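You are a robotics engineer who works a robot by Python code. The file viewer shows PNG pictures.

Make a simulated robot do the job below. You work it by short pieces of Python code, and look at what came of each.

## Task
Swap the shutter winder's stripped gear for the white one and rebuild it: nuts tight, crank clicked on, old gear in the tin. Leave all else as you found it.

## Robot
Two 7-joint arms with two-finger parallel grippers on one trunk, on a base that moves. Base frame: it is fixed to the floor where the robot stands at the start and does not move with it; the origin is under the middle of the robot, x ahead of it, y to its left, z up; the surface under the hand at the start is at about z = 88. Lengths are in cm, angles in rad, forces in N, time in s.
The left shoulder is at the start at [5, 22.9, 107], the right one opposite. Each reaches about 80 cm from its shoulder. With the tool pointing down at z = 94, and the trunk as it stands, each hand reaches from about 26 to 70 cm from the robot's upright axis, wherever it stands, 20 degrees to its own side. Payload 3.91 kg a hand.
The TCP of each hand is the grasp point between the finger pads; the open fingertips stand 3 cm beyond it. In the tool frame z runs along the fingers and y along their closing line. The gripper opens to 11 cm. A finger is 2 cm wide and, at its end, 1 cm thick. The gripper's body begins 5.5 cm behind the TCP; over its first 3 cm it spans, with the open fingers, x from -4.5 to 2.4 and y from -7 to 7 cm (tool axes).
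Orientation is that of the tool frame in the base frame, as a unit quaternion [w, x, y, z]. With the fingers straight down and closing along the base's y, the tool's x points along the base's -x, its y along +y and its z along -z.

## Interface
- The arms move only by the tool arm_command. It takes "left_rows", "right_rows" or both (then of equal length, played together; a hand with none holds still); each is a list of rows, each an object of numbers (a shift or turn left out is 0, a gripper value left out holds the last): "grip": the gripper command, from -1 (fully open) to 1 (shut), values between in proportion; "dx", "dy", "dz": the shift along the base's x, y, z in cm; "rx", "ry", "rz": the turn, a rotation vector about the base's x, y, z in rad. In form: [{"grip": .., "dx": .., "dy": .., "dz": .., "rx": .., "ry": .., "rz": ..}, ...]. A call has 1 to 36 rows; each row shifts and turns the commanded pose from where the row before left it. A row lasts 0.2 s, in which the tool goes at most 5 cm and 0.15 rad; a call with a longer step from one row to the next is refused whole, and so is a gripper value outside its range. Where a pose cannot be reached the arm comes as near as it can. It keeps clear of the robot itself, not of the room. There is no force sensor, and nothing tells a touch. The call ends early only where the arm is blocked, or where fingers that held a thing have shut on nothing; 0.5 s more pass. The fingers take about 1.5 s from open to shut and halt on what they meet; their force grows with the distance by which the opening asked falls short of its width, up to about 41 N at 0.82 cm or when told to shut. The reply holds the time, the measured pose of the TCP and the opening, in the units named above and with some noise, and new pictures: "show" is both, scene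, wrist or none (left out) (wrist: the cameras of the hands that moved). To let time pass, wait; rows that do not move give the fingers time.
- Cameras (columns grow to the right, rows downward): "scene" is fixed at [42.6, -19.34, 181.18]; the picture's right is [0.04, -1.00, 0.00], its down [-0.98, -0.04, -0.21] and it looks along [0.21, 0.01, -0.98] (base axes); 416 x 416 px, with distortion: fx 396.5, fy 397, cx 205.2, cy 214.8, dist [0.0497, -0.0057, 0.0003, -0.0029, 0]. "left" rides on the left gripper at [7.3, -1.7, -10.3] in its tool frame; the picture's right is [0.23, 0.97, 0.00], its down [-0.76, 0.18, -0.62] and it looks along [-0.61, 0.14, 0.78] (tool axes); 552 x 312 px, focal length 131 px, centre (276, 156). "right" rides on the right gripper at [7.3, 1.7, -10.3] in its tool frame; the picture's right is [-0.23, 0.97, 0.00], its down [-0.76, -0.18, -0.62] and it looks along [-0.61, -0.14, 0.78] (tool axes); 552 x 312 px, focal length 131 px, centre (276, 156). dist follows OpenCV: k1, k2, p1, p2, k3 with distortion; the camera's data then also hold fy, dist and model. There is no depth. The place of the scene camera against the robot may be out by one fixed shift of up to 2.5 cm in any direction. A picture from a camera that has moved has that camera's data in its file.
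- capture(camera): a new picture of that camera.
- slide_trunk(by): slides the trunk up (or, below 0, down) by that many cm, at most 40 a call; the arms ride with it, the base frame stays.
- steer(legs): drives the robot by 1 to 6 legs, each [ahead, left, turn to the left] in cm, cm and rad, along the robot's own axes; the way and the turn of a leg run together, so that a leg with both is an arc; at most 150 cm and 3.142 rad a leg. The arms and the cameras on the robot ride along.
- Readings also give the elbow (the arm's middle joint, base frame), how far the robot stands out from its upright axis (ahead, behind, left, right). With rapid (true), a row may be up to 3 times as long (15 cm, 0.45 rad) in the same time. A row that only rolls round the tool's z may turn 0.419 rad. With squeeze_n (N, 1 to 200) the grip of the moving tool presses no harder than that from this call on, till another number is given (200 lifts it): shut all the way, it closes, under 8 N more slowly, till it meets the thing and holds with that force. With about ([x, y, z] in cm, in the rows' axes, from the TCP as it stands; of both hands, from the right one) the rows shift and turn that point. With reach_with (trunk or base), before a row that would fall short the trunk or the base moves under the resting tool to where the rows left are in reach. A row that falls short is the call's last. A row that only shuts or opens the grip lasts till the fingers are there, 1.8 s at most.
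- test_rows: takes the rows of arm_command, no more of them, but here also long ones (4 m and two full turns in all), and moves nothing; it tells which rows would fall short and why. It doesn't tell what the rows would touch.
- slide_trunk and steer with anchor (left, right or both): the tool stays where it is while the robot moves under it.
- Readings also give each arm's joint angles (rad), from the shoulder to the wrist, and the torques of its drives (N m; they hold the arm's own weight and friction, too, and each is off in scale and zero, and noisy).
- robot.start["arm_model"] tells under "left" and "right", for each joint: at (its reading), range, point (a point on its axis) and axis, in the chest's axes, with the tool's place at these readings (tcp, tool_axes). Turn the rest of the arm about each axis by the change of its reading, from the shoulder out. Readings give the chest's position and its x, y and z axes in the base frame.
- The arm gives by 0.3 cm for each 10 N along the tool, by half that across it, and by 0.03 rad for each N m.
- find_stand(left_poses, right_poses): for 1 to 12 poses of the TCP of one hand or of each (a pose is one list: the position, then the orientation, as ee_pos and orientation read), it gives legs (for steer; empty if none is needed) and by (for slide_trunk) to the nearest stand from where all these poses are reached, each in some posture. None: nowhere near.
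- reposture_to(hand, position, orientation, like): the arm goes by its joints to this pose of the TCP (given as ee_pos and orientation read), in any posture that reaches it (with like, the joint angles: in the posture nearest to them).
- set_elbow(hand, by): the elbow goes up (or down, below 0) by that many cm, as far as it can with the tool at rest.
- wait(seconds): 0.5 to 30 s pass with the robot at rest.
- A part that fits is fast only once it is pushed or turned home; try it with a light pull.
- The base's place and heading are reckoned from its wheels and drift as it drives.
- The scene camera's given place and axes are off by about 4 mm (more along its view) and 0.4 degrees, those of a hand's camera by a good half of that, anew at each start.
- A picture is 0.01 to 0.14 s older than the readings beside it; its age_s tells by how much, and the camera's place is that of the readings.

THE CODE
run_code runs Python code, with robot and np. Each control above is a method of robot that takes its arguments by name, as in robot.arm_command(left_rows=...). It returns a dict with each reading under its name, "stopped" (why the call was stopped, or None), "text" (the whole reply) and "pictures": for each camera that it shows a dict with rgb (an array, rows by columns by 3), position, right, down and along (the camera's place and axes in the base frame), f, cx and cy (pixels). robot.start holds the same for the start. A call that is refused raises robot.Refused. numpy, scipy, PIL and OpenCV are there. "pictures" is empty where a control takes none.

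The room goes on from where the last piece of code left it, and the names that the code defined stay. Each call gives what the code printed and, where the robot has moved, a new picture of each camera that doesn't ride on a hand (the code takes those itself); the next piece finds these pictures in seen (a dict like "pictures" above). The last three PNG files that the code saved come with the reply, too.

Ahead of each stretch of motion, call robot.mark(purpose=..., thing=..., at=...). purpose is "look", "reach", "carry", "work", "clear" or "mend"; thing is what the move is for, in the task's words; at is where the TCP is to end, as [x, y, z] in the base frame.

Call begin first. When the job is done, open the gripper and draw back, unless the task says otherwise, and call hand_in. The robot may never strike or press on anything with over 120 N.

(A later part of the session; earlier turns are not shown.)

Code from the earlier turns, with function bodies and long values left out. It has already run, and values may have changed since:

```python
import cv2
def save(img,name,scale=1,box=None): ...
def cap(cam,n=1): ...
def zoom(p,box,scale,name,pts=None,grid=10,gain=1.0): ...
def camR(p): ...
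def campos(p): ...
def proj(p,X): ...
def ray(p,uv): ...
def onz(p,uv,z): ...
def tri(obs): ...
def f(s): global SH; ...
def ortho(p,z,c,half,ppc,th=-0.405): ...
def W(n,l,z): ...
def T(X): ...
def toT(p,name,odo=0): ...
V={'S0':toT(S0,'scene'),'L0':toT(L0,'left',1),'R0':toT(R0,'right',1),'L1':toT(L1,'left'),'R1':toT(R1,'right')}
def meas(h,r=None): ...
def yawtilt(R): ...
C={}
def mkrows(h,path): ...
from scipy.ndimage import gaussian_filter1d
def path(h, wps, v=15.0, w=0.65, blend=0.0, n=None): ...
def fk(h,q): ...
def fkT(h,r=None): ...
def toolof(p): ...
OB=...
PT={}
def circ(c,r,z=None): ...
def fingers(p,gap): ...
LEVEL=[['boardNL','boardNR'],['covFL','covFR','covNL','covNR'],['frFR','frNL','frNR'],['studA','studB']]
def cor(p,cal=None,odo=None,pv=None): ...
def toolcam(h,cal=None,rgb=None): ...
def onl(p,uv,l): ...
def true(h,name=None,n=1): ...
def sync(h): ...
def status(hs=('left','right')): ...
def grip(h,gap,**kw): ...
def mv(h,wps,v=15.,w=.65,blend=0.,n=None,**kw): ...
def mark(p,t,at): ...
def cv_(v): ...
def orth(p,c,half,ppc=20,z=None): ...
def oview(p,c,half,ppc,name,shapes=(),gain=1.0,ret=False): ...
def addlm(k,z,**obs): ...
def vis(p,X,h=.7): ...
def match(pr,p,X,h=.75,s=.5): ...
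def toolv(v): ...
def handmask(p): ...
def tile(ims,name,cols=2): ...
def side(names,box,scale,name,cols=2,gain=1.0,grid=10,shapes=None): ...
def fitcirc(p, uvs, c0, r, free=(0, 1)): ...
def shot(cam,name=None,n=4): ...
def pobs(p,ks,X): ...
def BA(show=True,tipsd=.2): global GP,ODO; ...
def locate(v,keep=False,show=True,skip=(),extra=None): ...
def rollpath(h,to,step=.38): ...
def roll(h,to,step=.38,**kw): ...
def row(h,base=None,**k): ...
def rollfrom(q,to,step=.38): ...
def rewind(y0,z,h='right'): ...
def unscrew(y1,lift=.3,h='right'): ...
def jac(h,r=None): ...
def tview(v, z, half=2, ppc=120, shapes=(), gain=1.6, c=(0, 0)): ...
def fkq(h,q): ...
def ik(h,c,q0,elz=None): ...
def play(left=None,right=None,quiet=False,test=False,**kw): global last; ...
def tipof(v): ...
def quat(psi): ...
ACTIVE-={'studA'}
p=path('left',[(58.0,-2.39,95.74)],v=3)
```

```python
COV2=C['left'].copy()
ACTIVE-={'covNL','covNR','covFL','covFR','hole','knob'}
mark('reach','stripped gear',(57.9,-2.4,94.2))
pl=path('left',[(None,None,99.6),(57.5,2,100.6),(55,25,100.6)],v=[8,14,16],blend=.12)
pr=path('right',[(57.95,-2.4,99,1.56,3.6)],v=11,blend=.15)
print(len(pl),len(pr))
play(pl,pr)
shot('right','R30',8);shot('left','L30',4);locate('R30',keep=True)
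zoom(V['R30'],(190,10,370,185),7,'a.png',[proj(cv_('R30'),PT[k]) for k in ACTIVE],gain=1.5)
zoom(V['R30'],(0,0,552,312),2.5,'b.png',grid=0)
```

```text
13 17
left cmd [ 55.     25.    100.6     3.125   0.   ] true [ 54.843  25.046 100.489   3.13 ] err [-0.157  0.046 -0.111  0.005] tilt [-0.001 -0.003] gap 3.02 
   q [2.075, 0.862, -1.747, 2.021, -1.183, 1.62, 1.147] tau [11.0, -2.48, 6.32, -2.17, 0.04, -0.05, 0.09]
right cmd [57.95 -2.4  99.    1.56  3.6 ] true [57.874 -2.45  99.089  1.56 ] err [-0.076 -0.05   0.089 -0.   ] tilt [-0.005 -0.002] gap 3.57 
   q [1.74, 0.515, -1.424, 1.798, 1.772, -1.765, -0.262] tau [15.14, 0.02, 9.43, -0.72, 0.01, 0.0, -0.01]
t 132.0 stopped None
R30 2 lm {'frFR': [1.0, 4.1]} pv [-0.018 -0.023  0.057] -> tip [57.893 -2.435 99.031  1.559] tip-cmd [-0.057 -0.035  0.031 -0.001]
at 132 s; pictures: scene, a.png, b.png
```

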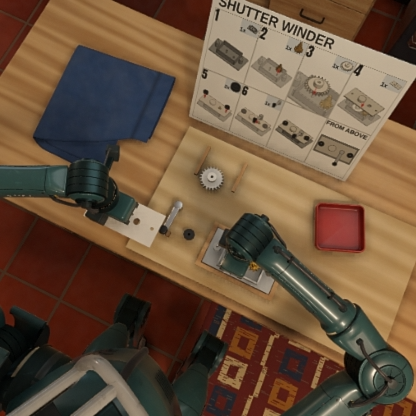

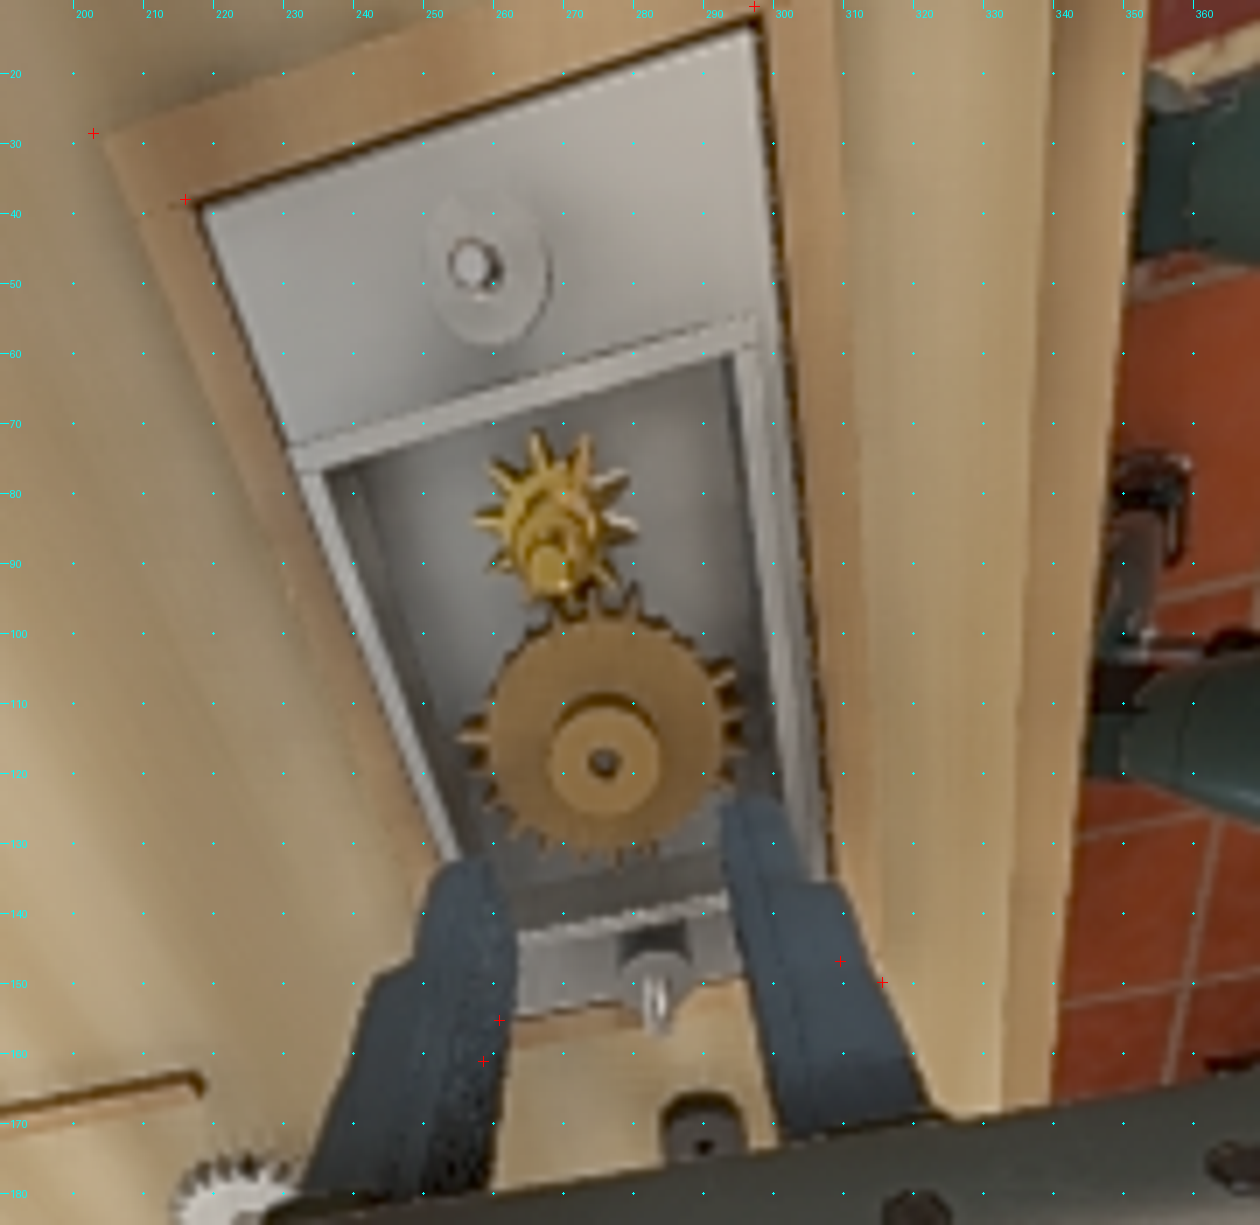

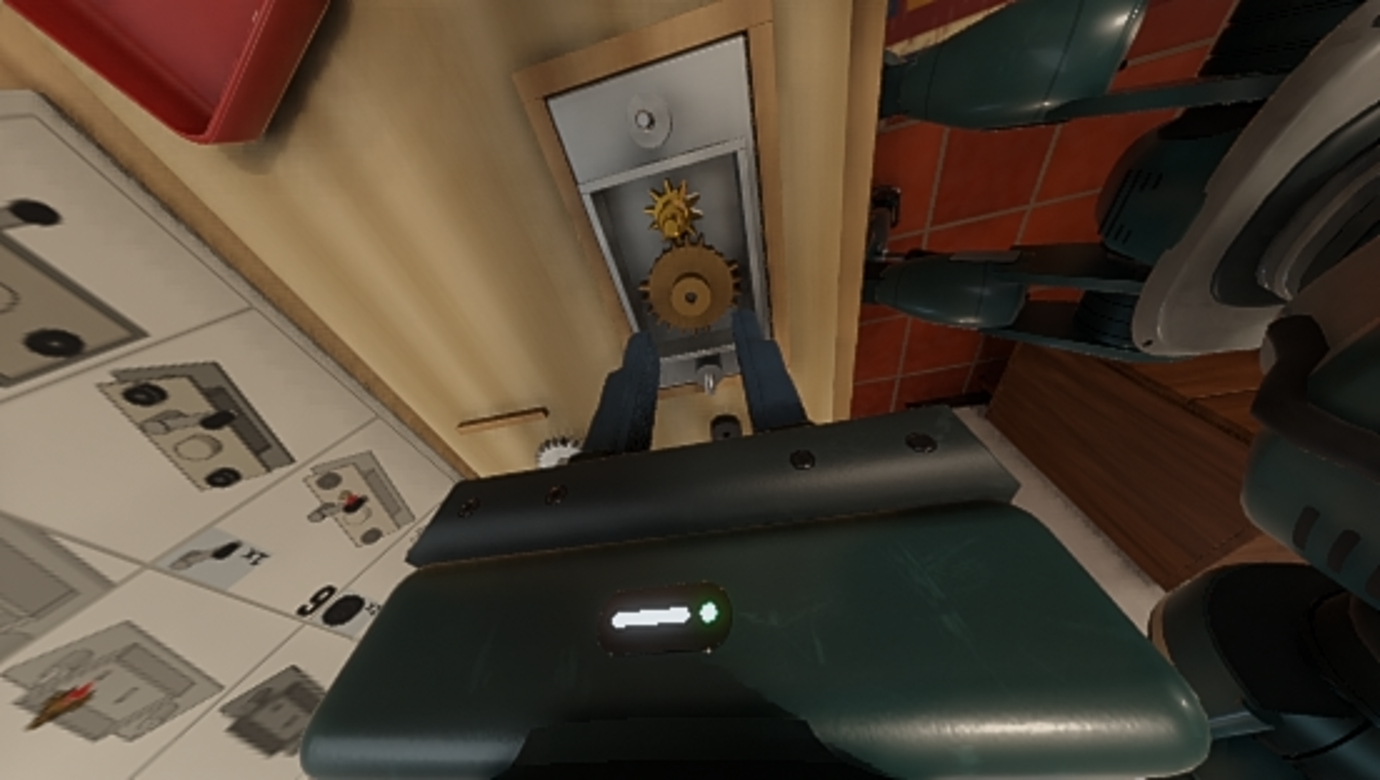

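```python
OB['R30']=dict(studB=(257,47.6),studA=(283.7,155.2),frFR=(204.5,29.3),inFR=(217,38),inNR=(298.2,10.6),shaft=(267.8,90.8))
locate('R30',skip=ACTIVE,extra=OB['R30'])
p=cv_('R30')
for z in(91.4,91.7,92):print(z,onz(p,(275.8,118.5),z))
c=onz(p,(275.8,118.5),91.7)
oview(p,np.array([57.9,-4,90.6]),(4.6,6.5),105,'a.png',[circ(c,1.1),circ(c,1.1,90.6),circ(c,3,90.6),circ(c,2.45,90.6),circ(PT['shaft'],1.6,90.6),circ(PT['shaft'],.4)],gain=1.4)
zoom(V['L30'],(0,0,552,312),2.5,'b.png',grid=0)
tile([oview(cv_(v),np.array([72.88,10.7,89.8]),4,60,None,[circ(PT['gear'],1.1),circ(PT['gear'],1.1,89.8),circ(PT['gear'],3,89.8),circ(PT['gear'],3,88.92)],ret=True) for v in('R22','L22','L1','S0','R2','R1')],'c.png',3)
```

```text
R30 6 lm {'studA': [0.4, 1.8], 'frFR': [-0.6, -0.4], 'shaft': [0.6, -1.1]} pv [-0.026  0.001 -0.029] -> tip [57.92  -2.472 99.116  1.56 ] tip-cmd [-0.03  -0.072  0.116  0.   ]
91.4 [58.016 -2.642 91.4  ]
91.7 [57.987 -2.763 91.7  ]
92 [57.958 -2.883 92.   ]
at 132 s; pictures: a.png, b.png, c.png
```

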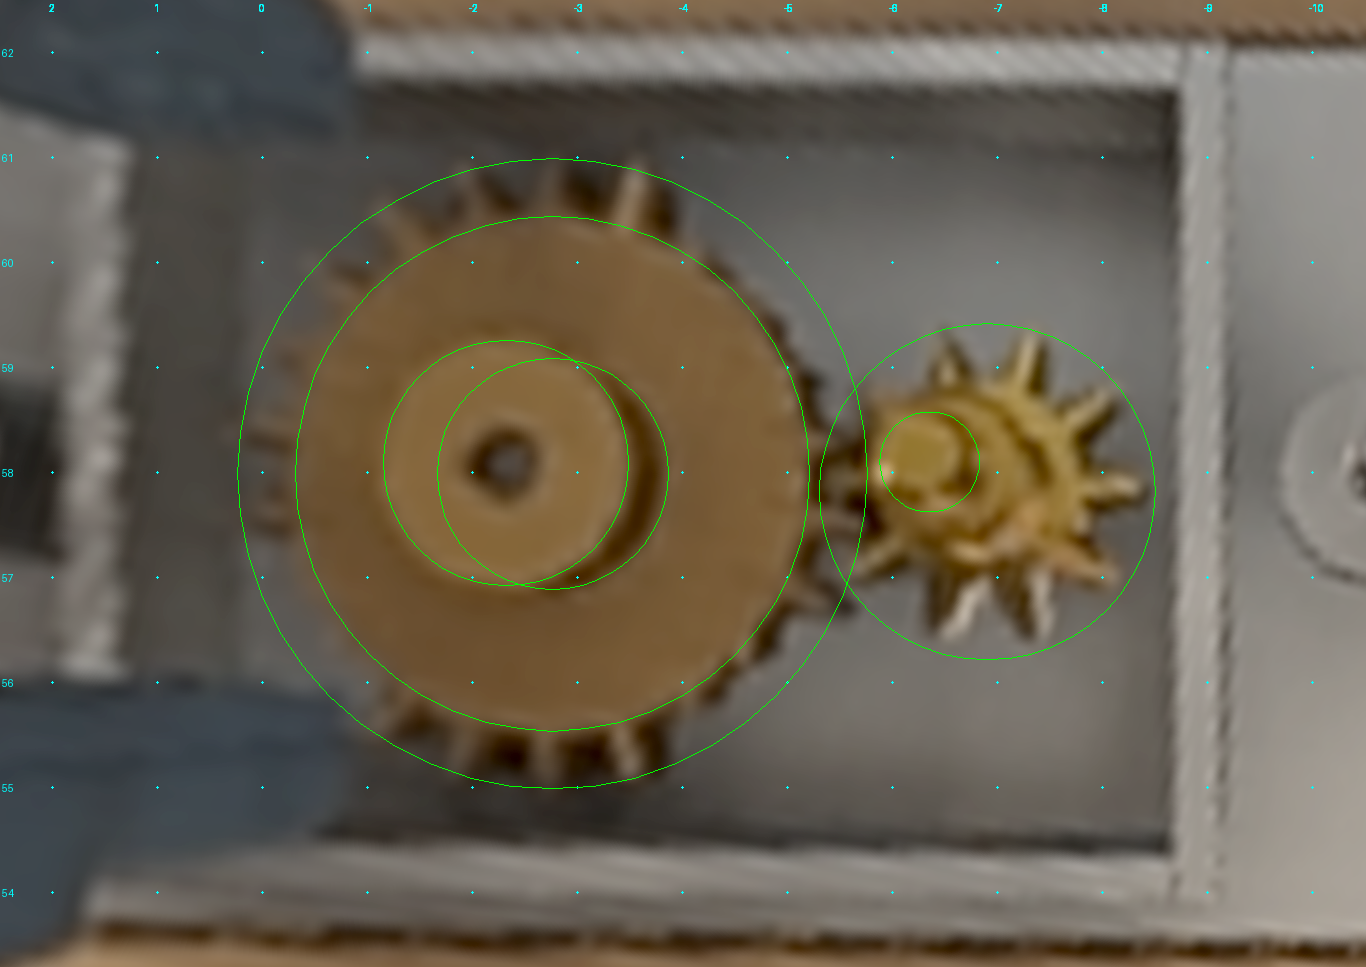

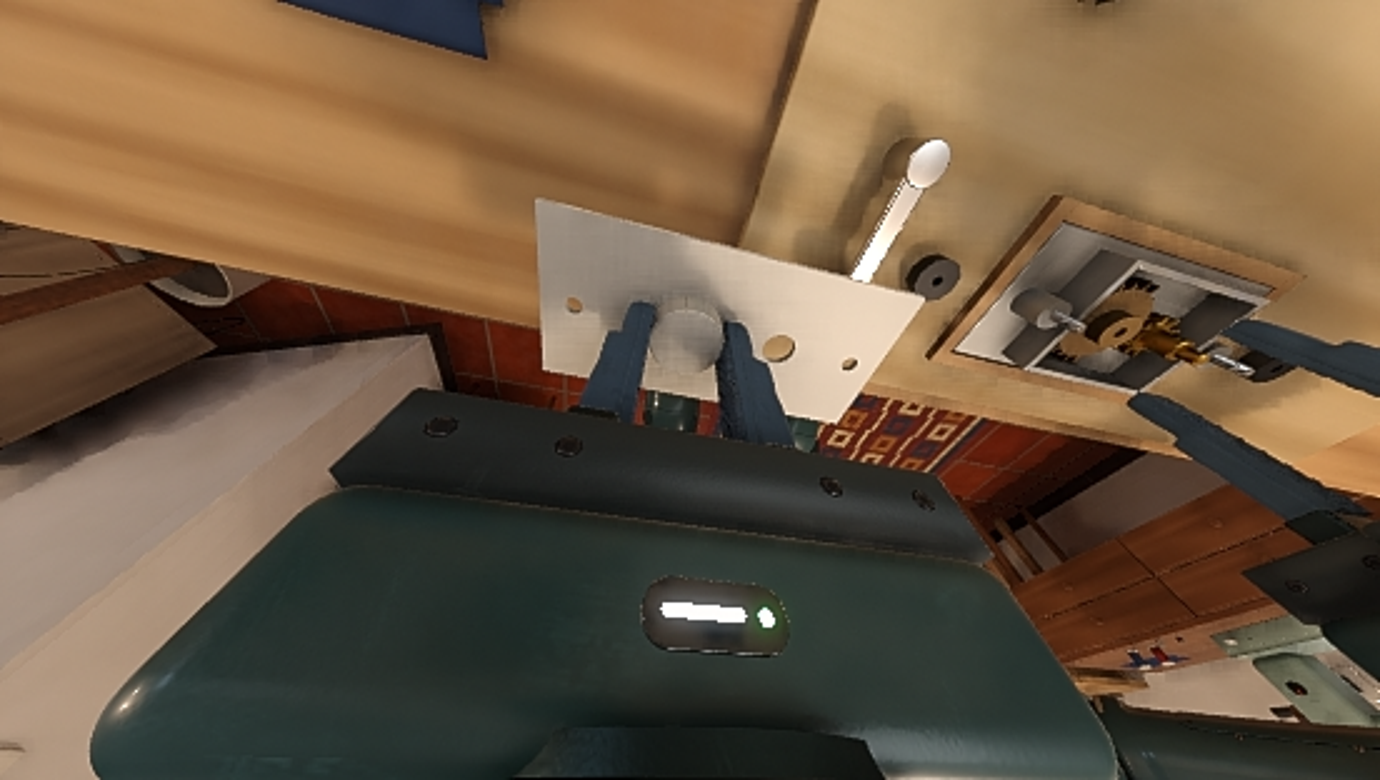

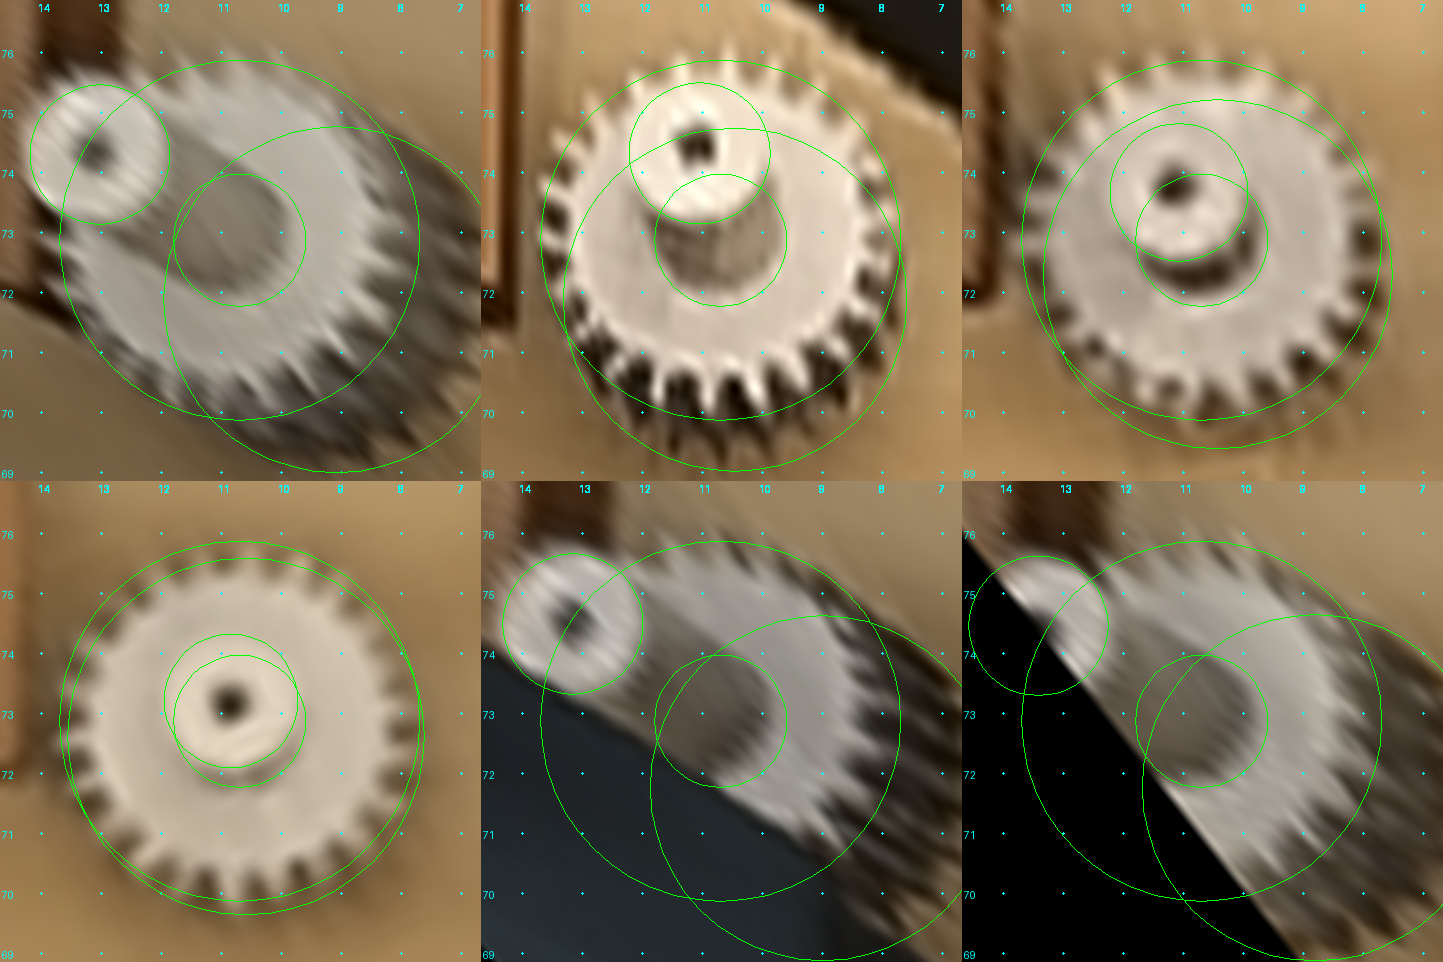

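```python
locate('L30')
p=cv_('L30')
zoom(p,(365,70,530,170),9,'a.png',[proj(p,PT[k]) for k in list(ACTIVE)+['studA','studB','shaft']],gain=1.5)
```

```text
L30 3 lm {'frFL': [-0.5, 1.9], 'inNL': [0.6, -0.3]} pv [-0.015 -0.006  0.018] -> tip [ 54.833  25.022 100.475   3.132] tip-cmd [-0.167  0.022 -0.125  0.007]
at 132 s; pictures: a.png
```

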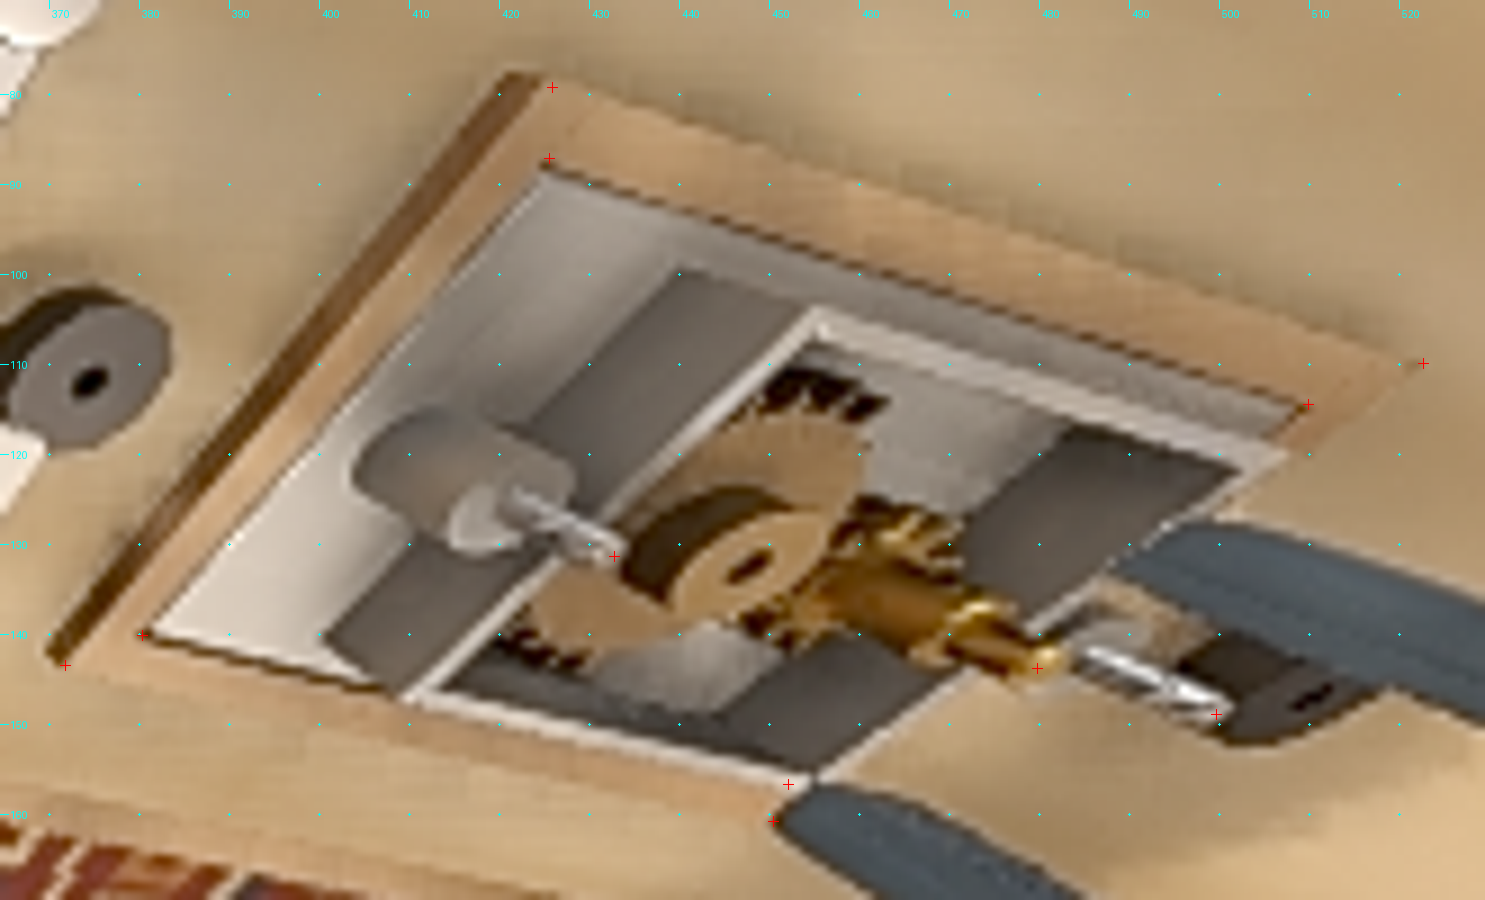

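```python
OB['L30']=dict(frFL=(424.3,77.7),inFL=(424.8,87.3),frNL=(371.7,143.4),inNL=(380.4,140.3),inFR=(510,114.6),frFR=(522.5,110),ohub=(447.8,132.3),shaft2=(479.3,143.2),tipA=(432,131.3),tipB=(499,149),wFR=(508,120),wFRi=(502.6,121.6),wNRi=(454.8,155.3),nutA=(374.5,112),nutB=(510.3,147))
OB['R30']=dict(tipB=(257,47.6),tipA=(283.7,155.5),frFR=(204.5,29.3),inFR=(217,38),inNR=(298.2,10.6),shaft2=(267.8,90.4),wFRi=(236,77),wNRi=(294.2,60),wFR=(230.6,73.6),ohub=(275.8,118.5),nutA=(290.2,173.2))
locate('R22',keep=True,show=False);OB['R22'].update(tipB=(441,105.2),shaft2=(473.8,98.6),covNR=(432.8,73.4),covFR=(409.6,128.8),nutB=(358,112))
OB['L26']=dict(tipA=(229.8,119.8),tipB=(337.3,143.7),shaft2=(309.3,137.4),covFL=(219.9,77),covFR=(360.6,113),covNR=(329.8,161),covNL=(221.2,140.3),inFL=(221.8,65),inFR=(357.5,101.5),frFL=(212.4,51.5),frFR=(368.8,95.2),nutA=(177,97.6),nutB=(381.3,142.6))
OB['L22']['gear']=(348,173.9)
for v in('R1','R2','R8','R11','R13','R14'): V[v]['C']=V[v]['C']+[0.04,.19,0,0]
V['LA1'].pop('C')
LEVEL[2]+=['frFL','inFL','inFR','inNL','inNR'];LEVEL+=[['tipA','tipB'],['wFR','wFRi','wNRi']]
BA(tipsd=.07)
ACTIVE|={'wFRi','wNRi'}
print(tipof('R30'))
```

```text
S0 rms 0.37 [-0.002  0.001 -0.001] [ 0.     0.017 -0.039] cmd None {'covNL': [0.8, 0.2], 'covFR': [-0.8, 0.1], 'covFL': [0.7, 0.1], 'frNR': [0.6, 0.4], 'boardNL': [-0.8, -0.1]}
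L0 rms 0.26 [-0.025  0.005 -0.026] [-0.017 -0.006 -0.006] cmd None {}
R0 rms 0.34 [ 0.029 -0.006  0.014] [-0.045 -0.039 -0.044] cmd None {'covNL': [-0.4, -0.7]}
L1 rms 0.22 [0.014 0.041 0.027] [ 0.028  0.09  -0.078] cmd [-0.034 -0.004  0.006 -0.   ] {}
R1 rms 0.15 [-0.023 -0.024  0.09 ] [ 0.019 -0.007  0.089] cmd [-0.028 -0.019  0.041  0.002] {}
L2 rms 0.20 [-0.033 -0.022  0.076] [-0.012  0.045  0.023] cmd [ 0.114  0.008 -0.004 -0.003] {}
R2 rms 0.22 [ 0.101 -0.007 -0.054] [-0.033 -0.113  0.016] cmd [-0.028 -0.021 -0.007 -0.001] {'frFR': [-0.1, 0.7]}
L7 rms 0.25 [-0.12  -0.032  0.023] [-0.007  0.007  0.019] cmd [ 0.007  0.025  0.037 -0.002] {'covFR': [-0.7, -0.2]}
L8 rms 0.23 [ 0.044  0.003 -0.039] [-0.027  0.038  0.039] cmd [-0.022 -0.039 -0.031 -0.   ] {'covFR': [0.2, 0.8]}
R8 rms 0.24 [-0.047 -0.24  -0.025] [-0.091  0.063 -0.013] cmd [ 0.043  0.034 -0.059 -0.001] {'frFR': [-0.7, 0.0]}
L11 rms 0.26 [-0.044  0.046 -0.002] [-0.097 -0.025  0.159] cmd [-0.079 -0.018  0.043 -0.001] {'frFL': [0.7, -0.0]}
R11 rms 0.30 [-0.028  0.005  0.003] [-0.07  -0.033  0.093] cmd [ 0.055  0.025 -0.055  0.003] {'frFR': [0.0, -0.8]}
R13 rms 0.34 [-0.094 -0.084 -0.089] [-0.07   0.028 -0.03 ] cmd [-0.004  0.009 -0.008  0.003] {'frNR': [0.7, 0.3]}
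R14 rms 0.34 [-0.024 -0.162 -0.009] [-0.077  0.097 -0.169] cmd [-0.072 -0.024  0.022 -0.   ] {}
L22 rms 0.25 [ 0.099 -0.039 -0.126] [-0.035  0.069 -0.021] cmd [ 0.006 -0.013 -0.006  0.003] {'frNR': [-0.6, 0.0]}
LA1 rms 0.22 [-0.042  0.023 -0.061] [0.014 0.015 0.011] cmd None {}
L26 rms 0.19 [ 0.061 -0.032  0.019] [-0.081 -0.057  0.034] cmd [ 0.074 -0.006 -0.02   0.001] {}
R30 rms 0.22 [-0.029  0.006 -0.017] [0.045 0.091 0.102] cmd [ 0.027 -0.019  0.071 -0.003] {'tipA': [0.0, 0.7]}
L30 rms 0.27 [ 0.062 -0.01  -0.03 ] [ 0.002 -0.001  0.027] cmd [-0.044  0.049 -0.024  0.003] {'frFL': [0.5, 0.7]}
R22 rms 0.21 [ 0.05   0.018 -0.04 ] [ 0.027  0.021 -0.106] cmd [ 0.004  0.016 -0.005 -0.002] {}
left fingers rms 0.34 screws 0.12
right fingers rms 0.36 screws 0.07
scene [-0.586  0.365 -0.515] [ 0.004  0.218 -0.572] [0.509 0.467 0.247]
left [0.202 0.233 0.386] [-0.269  0.092  0.088] [0.017 0.047 0.057]
right [-0.156 -0.08  -0.015] [-0.304  0.127  0.031] [0.019 0.048 0.057]
odo [ 0.338  0.149 -0.007] gp [ 0.938  2.987  2.236 -6.224  2.524  4.6  ] 0.0656044448036417 {'left': array([-0.072, -0.05 , -0.07 ,  0.003]), 'right': array([-0.037, -0.036,  0.04 ,  0.003])}
block [56.192 15.066 90.697] [0.035 0.06  0.108]
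boardNL [49.409 22.01  88.894] [0.036 0.051 0.089]
boardNR [ 48.529 -39.726  88.898] [0.049 0.055 0.097]
cknob [50.512 -6.886 97.716] [0.031 0.055 0.379]
covFL [61.849  3.947 92.362] [0.027 0.027 0.076]
covFR [ 61.616 -12.039  92.383] [0.025 0.026 0.075]
covNL [54.244  4.056 92.348] [0.024 0.026 0.075]
covNR [ 53.996 -11.997  92.318] [0.025 0.027 0.075]
frFL [63.53   5.505 89.674] [0.031 0.031 0.079]
frFR [ 63.327 -13.625  89.703] [0.027 0.027 0.075]
frNL [52.486  5.632 89.68 ] [0.028 0.031 0.078]
frNR [ 52.289 -13.459  89.672] [0.026 0.027 0.076]
gear [72.846 10.706 90.977] [0.066 0.061 0.099]
hole [57.856 -6.854 92.383] [0.026 0.027 0.076]
hub [57.689 -6.918 95.125] [0.037 0.035 0.095]
inFL [62.57   4.503 89.713] [0.029 0.031 0.078]
inFR [ 62.341 -12.627  89.707] [0.027 0.03  0.077]
inNL [53.487  4.618 89.726] [0.026 0.028 0.077]
inNR [ 53.264 -12.529  89.72 ] [0.026 0.026 0.077]
knob [57.945 -2.375 93.697] [0.024 0.026 0.077]
nutA [58.038  9.787 90.452] [0.035 0.04  0.086]
nutB [ 57.814 -19.342  90.458] [0.04  0.046 0.083]
ohub [57.986 -2.794 91.799] [0.038 0.046 0.086]
peg [63.196 14.888 89.977] [0.057 0.069 0.118]
shaft [57.815 -6.898 93.548] [0.026 0.027 0.076]
shaft2 [57.88  -6.84  93.549] [0.03  0.032 0.078]
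studA [58.013  2.594 93.799] [0.025 0.026 0.075]
studB [ 57.822 -10.587  93.811] [0.026 0.027 0.075]
tipA [58.068  2.561 93.673] [0.035 0.038 0.08 ]
tipB [ 57.843 -10.597  93.703] [0.029 0.03  0.077]
wFR [61.652 -9.228 91.937] [0.038 0.038 0.082]
wFRi [61.248 -8.777 91.941] [0.036 0.038 0.082]
wNRi [54.493 -8.72  91.906] [0.036 0.036 0.083]
[57.931 -2.459 99.111  1.56 ]
at 132 s; pictures: none, as the robot has not moved
```

```python
mark('reach','stripped gear',(57.98,-2.8,93.98))
mv('right',[(58.0,-2.76,96,None,3.3),(None,None,93.92)],v=[6,3],blend=.1)
shot('right','R31',8);t=locate('R31',keep=True)
assert np.hypot(*(t[:2]-PT['ohub'][:2]))<.2
grip('right',0);shot('right','R32',8);GEAR=C['right'].copy()
mark('carry','stripped gear',(73.8,-21,93.5))
mv('right',[(None,None,96.9)],v=2.2)
shot('right','R33',8);shot('left','L33');locate('R32');locate('R33')
side(['R31','R32','R33'],(215,20,335,185),4.1,'a.png',cols=3,gain=1.5)
side(['L30','L33'],(385,80,530,170),5,'b.png',gain=1.5)
```

```text
right cmd [58.   -2.76 93.92  1.56  3.3 ] true [57.969 -2.737 94.058  1.56 ] err [-0.031  0.023  0.138  0.   ] tilt [-0.003 -0.002] gap 3.28 
   q [1.648, 0.543, -1.471, 1.847, 1.674, -1.689, -0.262] tau [15.54, -0.55, 9.32, -0.95, 0.04, -0.08, -0.09]
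t 134.0 stopped None
R31 4 lm {} pv [-0.024 -0.094 -0.057] -> tip [57.959 -2.852 94.041  1.562] tip-cmd [-0.041 -0.092  0.121  0.002]
right cmd [58.   -2.76 93.92  1.56  0.  ] true [57.97  -2.724 94.067  1.56 ] err [-0.03   0.036  0.147  0.   ] tilt [-0.003 -0.002] gap 2.0 
   q [1.648, 0.543, -1.471, 1.847, 1.674, -1.689, -0.262] tau [15.35, 0.29, 9.06, -1.21, -0.04, -0.02, -0.05]
t 134.8 stopped None
right cmd [58.   -2.76 96.9   1.56  0.  ] true [57.923 -2.809 96.907  1.559] err [-0.077 -0.049  0.007 -0.001] tilt [-0.002 -0.003] gap 2.0 
   q [1.691, 0.534, -1.433, 1.826, 1.726, -1.74, -0.262] tau [15.61, -0.4, 9.28, -1.29, 0.05, -0.07, -0.04]
t 136.9 stopped None
R32 4 lm {} pv [-0.029 -0.09  -0.046] -> tip [57.976 -2.84  94.04   1.56 ] tip-cmd [-0.024 -0.08   0.12   0.   ]
R33 4 lm {} pv [-0.032  0.005 -0.024] -> tip [57.955 -2.83  96.928  1.559] tip-cmd [-0.045 -0.07   0.028 -0.001]
at 137 s; pictures: scene, a.png, b.png
```

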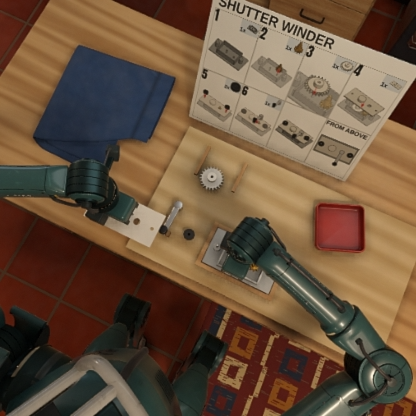

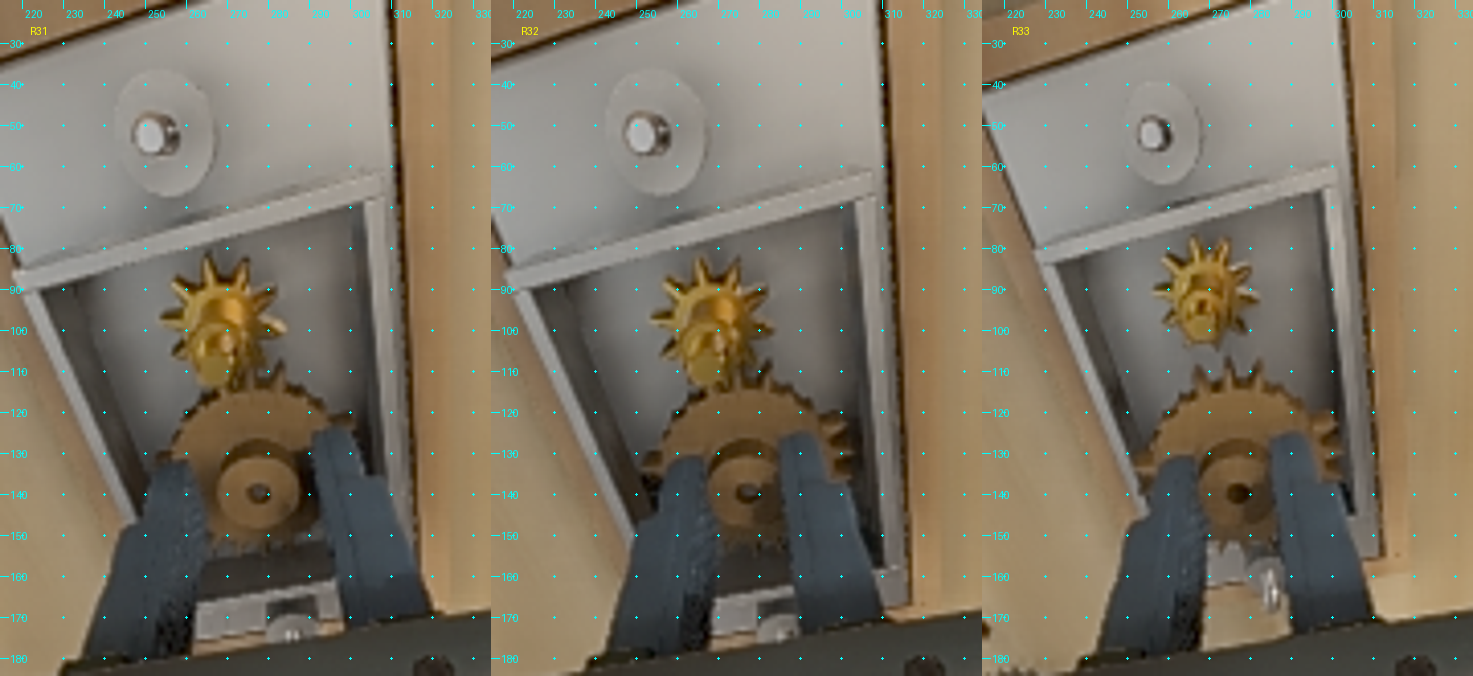

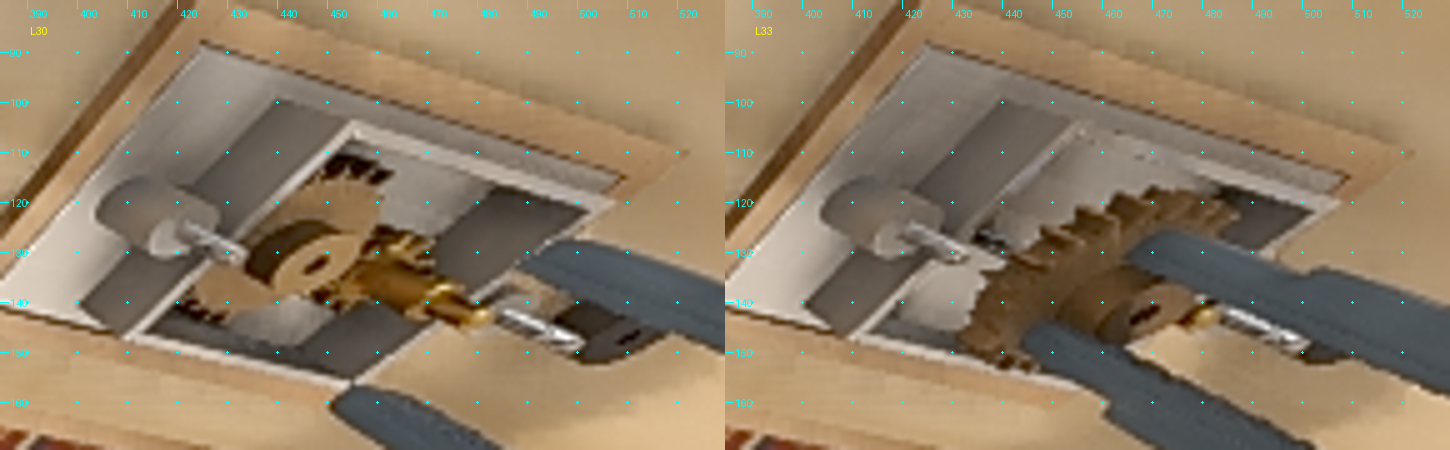

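```python
s0=cv_('S0');print('sheet top',onl(s0,(419,65.5),-18.7),'foot',onz(s0,(344.6,180.6),88))
tc_=np.mean([onz(s0,uv,91.8) for uv in[(315,249.5),(315.5,202.5),(364.5,205),(365.5,253)]],0);print('tin',tc_)
mark('carry','stripped gear',(tc_[0],tc_[1],93.5))
mv('right',[(None,None,99.2),(61,-6,99.6),(tc_[0]-.3,tc_[1],99.3),(None,None,98)],v=[7,12,16,8],blend=.1)
shot('right','R34',4);shot('left','L34',8);shot('scene','S34',8)
zoom(V['R34'],(130,0,480,200),4,'a.png',gain=1.3)
zoom(V['L34'],(395,90,515,165),11,'b.png',gain=1.5)
oview(cv_('S34'),np.array([57.9,-4,91]),(6,10),60,'c.png',[circ(PT['ohub'],.3)])
```

```text
sheet top [103.668 -18.7   111.756] foot [ 86.479 -18.861  88.   ]
tin [ 74.01  -21.161  91.8  ]
right cmd [ 73.71  -21.161  98.      1.56    0.   ] true [ 73.592 -21.212  98.043   1.56 ] err [-0.117 -0.051  0.043 -0.   ] tilt [-0.004 -0.004] gap 2.0 
   q [1.709, 0.623, -1.478, 1.11, 1.593, -1.778, -1.08] tau [18.11, -0.79, 8.18, 0.06, -0.01, 0.01, -0.02]
t 140.1 stopped None
at 140 s; pictures: scene, a.png, b.png, c.png
```

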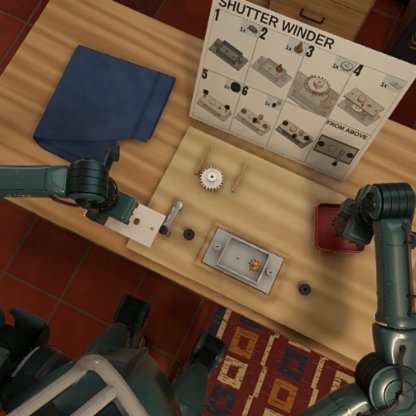

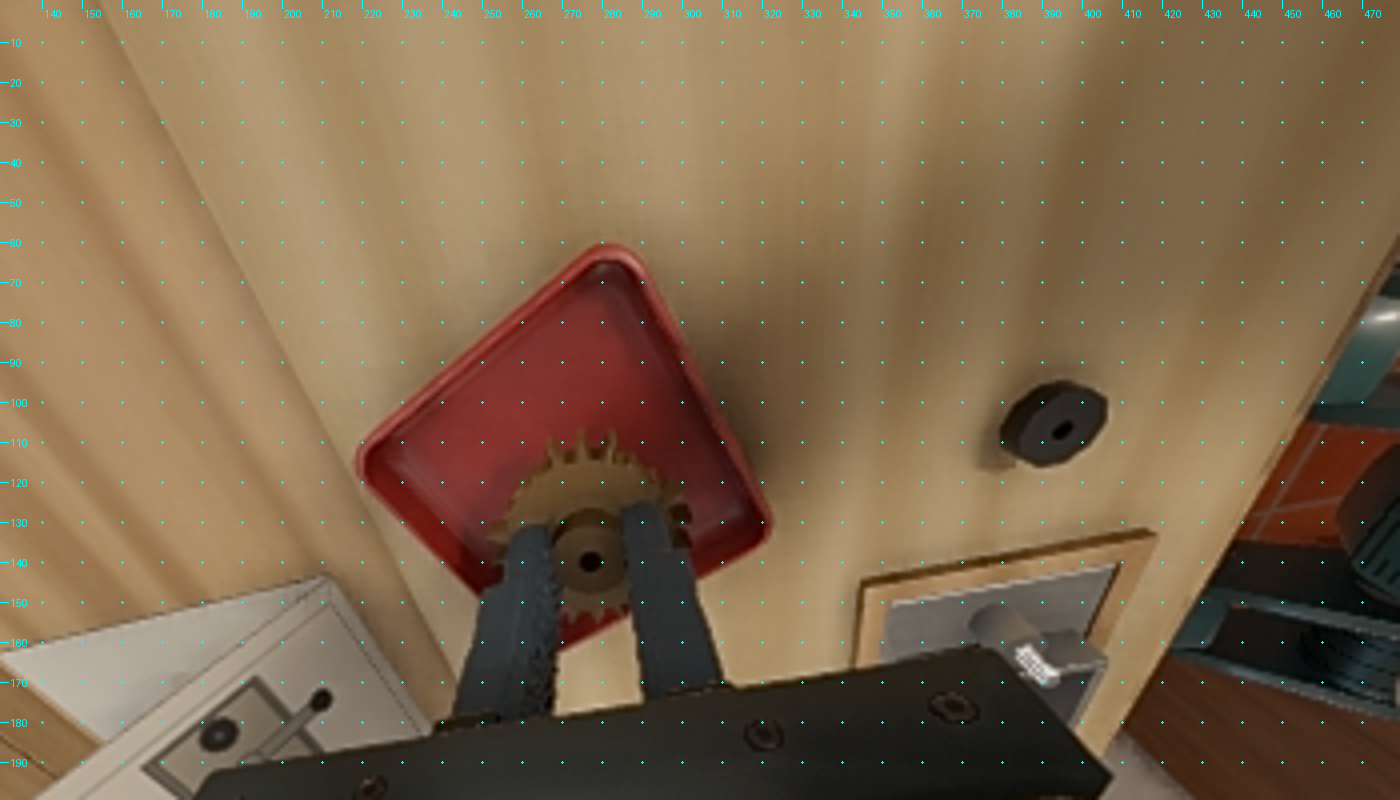

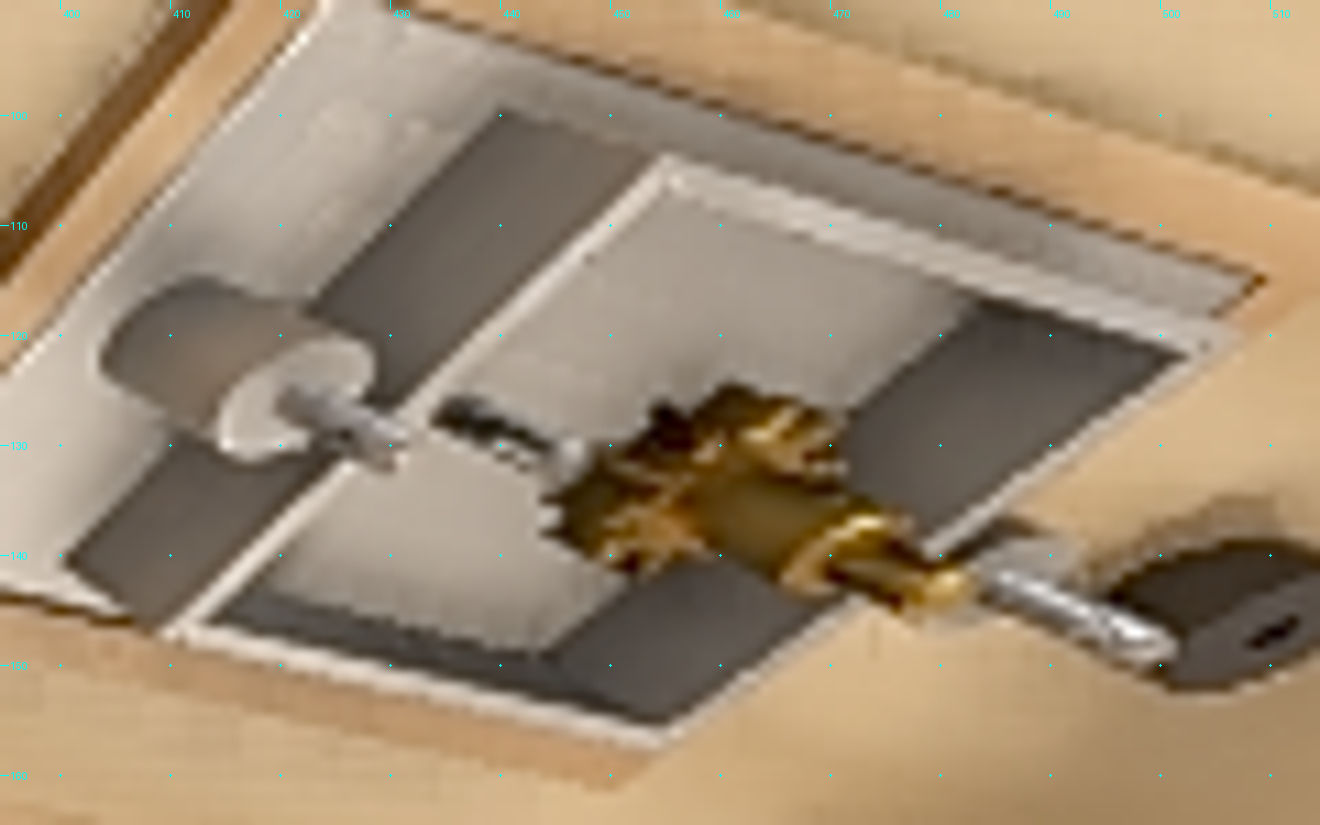

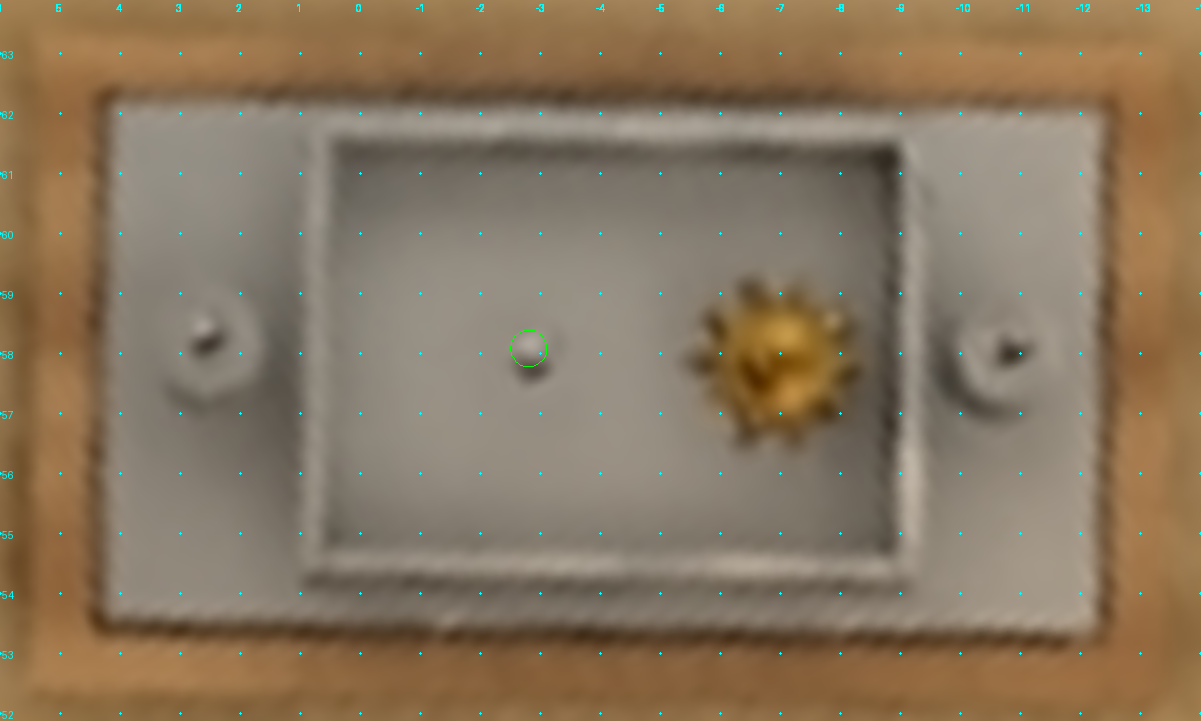

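```python
mv('right',[(73.9,-21.1,94.5),(None,None,93.35)],v=[7,2.2],blend=.1)
shot('right','R35')
side(['R34','R35'],(190,40,360,190),4.2,'a.png',gain=1.5)
def phase(p,c,z,r0,r1,N,amin=-180,amax=180,ch=None,mask=None):
    a=np.radians(np.arange(amin,amax,.5));rs=np.linspace(r0,r1,5)
    X=np.stack([c[0]+rs[:,None]*np.cos(a),c[1]+rs[:,None]*np.sin(a),np.full((5,len(a)),z)],-1);uv=proj(p,X).astype(np.float32)
    s=cv2.remap(p['rgb'].astype(np.float32),uv[...,0],uv[...,1],cv2.INTER_CUBIC).mean(0)@np.array(ch if ch is not None else[0,0,1.])
    s=s-gaussian_filter1d(s,720/N*.6,mode='nearest');F_=np.sum(s*np.exp(1j*N*a))
    return np.degrees(np.angle(F_))/N,abs(F_)/len(a)*2,s.std()
for N in(20,21,22,23,24):print(N,phase(cv_('S0'),PT['gear'],89.93,2.6,2.85,N),phase(cv_('L22'),PT['gear'],89.93,2.6,2.85,N))
for v in('R30','R32','R33'):print(v,phase(cv_(v),(57.88,-6.87),90.75,1.1,1.35,10,-190,10,ch=[1,0,-1]))
print('old',phase(cv_('R30'),PT['ohub'],90.78,2.55,2.8,22,ch=[1,0,-1]))
```

```text
right cmd [ 73.9  -21.1   93.35   1.56   0.  ] true [ 73.827 -21.112  93.65    1.56 ] err [-0.073 -0.012  0.3    0.   ] tilt [-0.001 -0.004] gap 2.0 
   q [1.628, 0.63, -1.482, 1.131, 1.559, -1.703, -1.072] tau [15.61, -0.02, 7.18, -0.2, 0.05, -0.08, -0.08]
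t 141.8 stopped None
20 (np.float64(-8.715373968125256), np.float64(1.3621589818458528), np.float64(21.295341889893372)) (np.float64(-3.801588338132061), np.float64(8.506216339205858), np.float64(44.539468102131785))
21 (np.float64(-5.213645332264861), np.float64(4.352569234817188), np.float64(21.221760726963847)) (np.float64(5.007787032069497), np.float64(26.408387330045688), np.float64(44.449252797050576))
22 (np.float64(-3.0584927531457726), np.float64(25.58403932730962), np.float64(21.147843089495733)) (np.float64(-3.6726789241839835), np.float64(51.15718189811692), np.float64(44.352038582385156))
23 (np.float64(4.570830346206276), np.float64(10.371752193635299), np.float64(21.071762590575013)) (np.float64(-4.162053314598216), np.float64(3.0784167128777273), np.float64(44.24408713787592))
24 (np.float64(-3.680798969693189), np.float64(2.1618499448174426), np.float64(20.99196445418625)) (np.float64(-0.26084088524057314), np.float64(8.164881831824841), np.float64(44.12225845488475))
R30 (np.float64(17.05318159485693), np.float64(19.305414786313033), np.float64(15.102867175274433))
R32 (np.float64(15.222911622882544), np.float64(20.200822877498997), np.float64(15.987227238034086))
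R33 (np.float64(16.76244840371133), np.float64(22.64710643191653), np.float64(17.187337896396517))
old (np.float64(-1.0638158077276545), np.float64(4.713451507677885), np.float64(5.044428377033017))
at 142 s; pictures: scene, a.png
```

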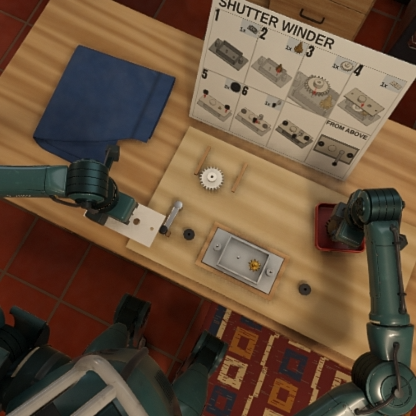

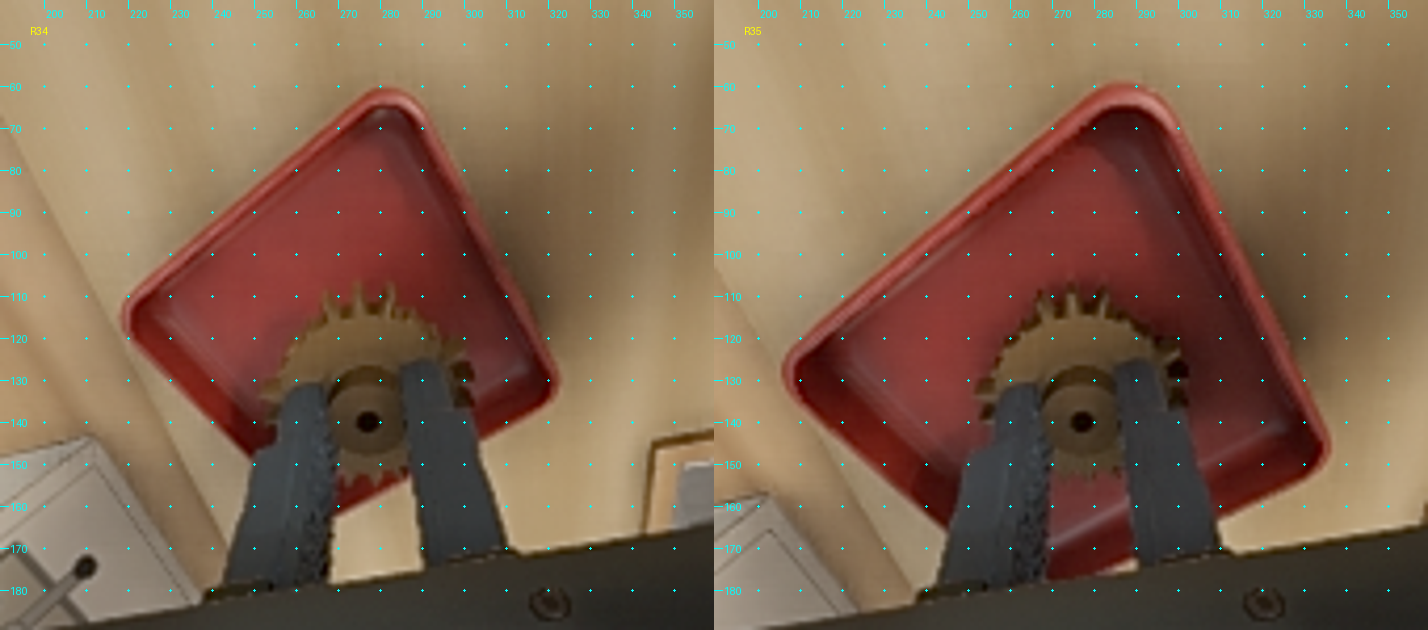

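```python
mark('clear','stripped gear',(73.9,-21.1,97))
grip('right',3.5,quiet=True)
mark('reach','white gear',(72.85,10.7,93.2))
mv('right',[(None,None,97.2),(73.6,-16,98.2),(72.92,8,97.6,1.52),(72.92,10.76,96.2,1.518),(None,None,95.2)],v=[9,14,18,9,5],blend=.1)
shot('right','R36',8);shot('scene','S36',4)
p=cv_('R36')
zoom(p,(130,0,480,200),4,'a.png',[proj(p,PT[k]) for k in list(ACTIVE)+['tipA','tipB','nutA']])
oview(p,np.array([72.85,10.7,89.95]),4,120,'b.png',[circ(PT['gear'],1.0),circ(PT['gear'],.3),circ(PT['gear'],3,89.95)])
```

```text
right cmd [72.92  10.76  95.2    1.518  3.5  ] true [72.912 10.668 95.174  1.517] err [-0.008 -0.092 -0.026 -0.001] tilt [ 0.001 -0.003] gap 3.52 
   q [1.681, -0.161, -1.496, 0.668, 1.592, -1.691, -0.696] tau [19.18, 0.96, 5.62, -0.18, -0.03, 0.08, -0.05]
t 145.8 stopped None
at 146 s; pictures: scene, a.png, b.png
```

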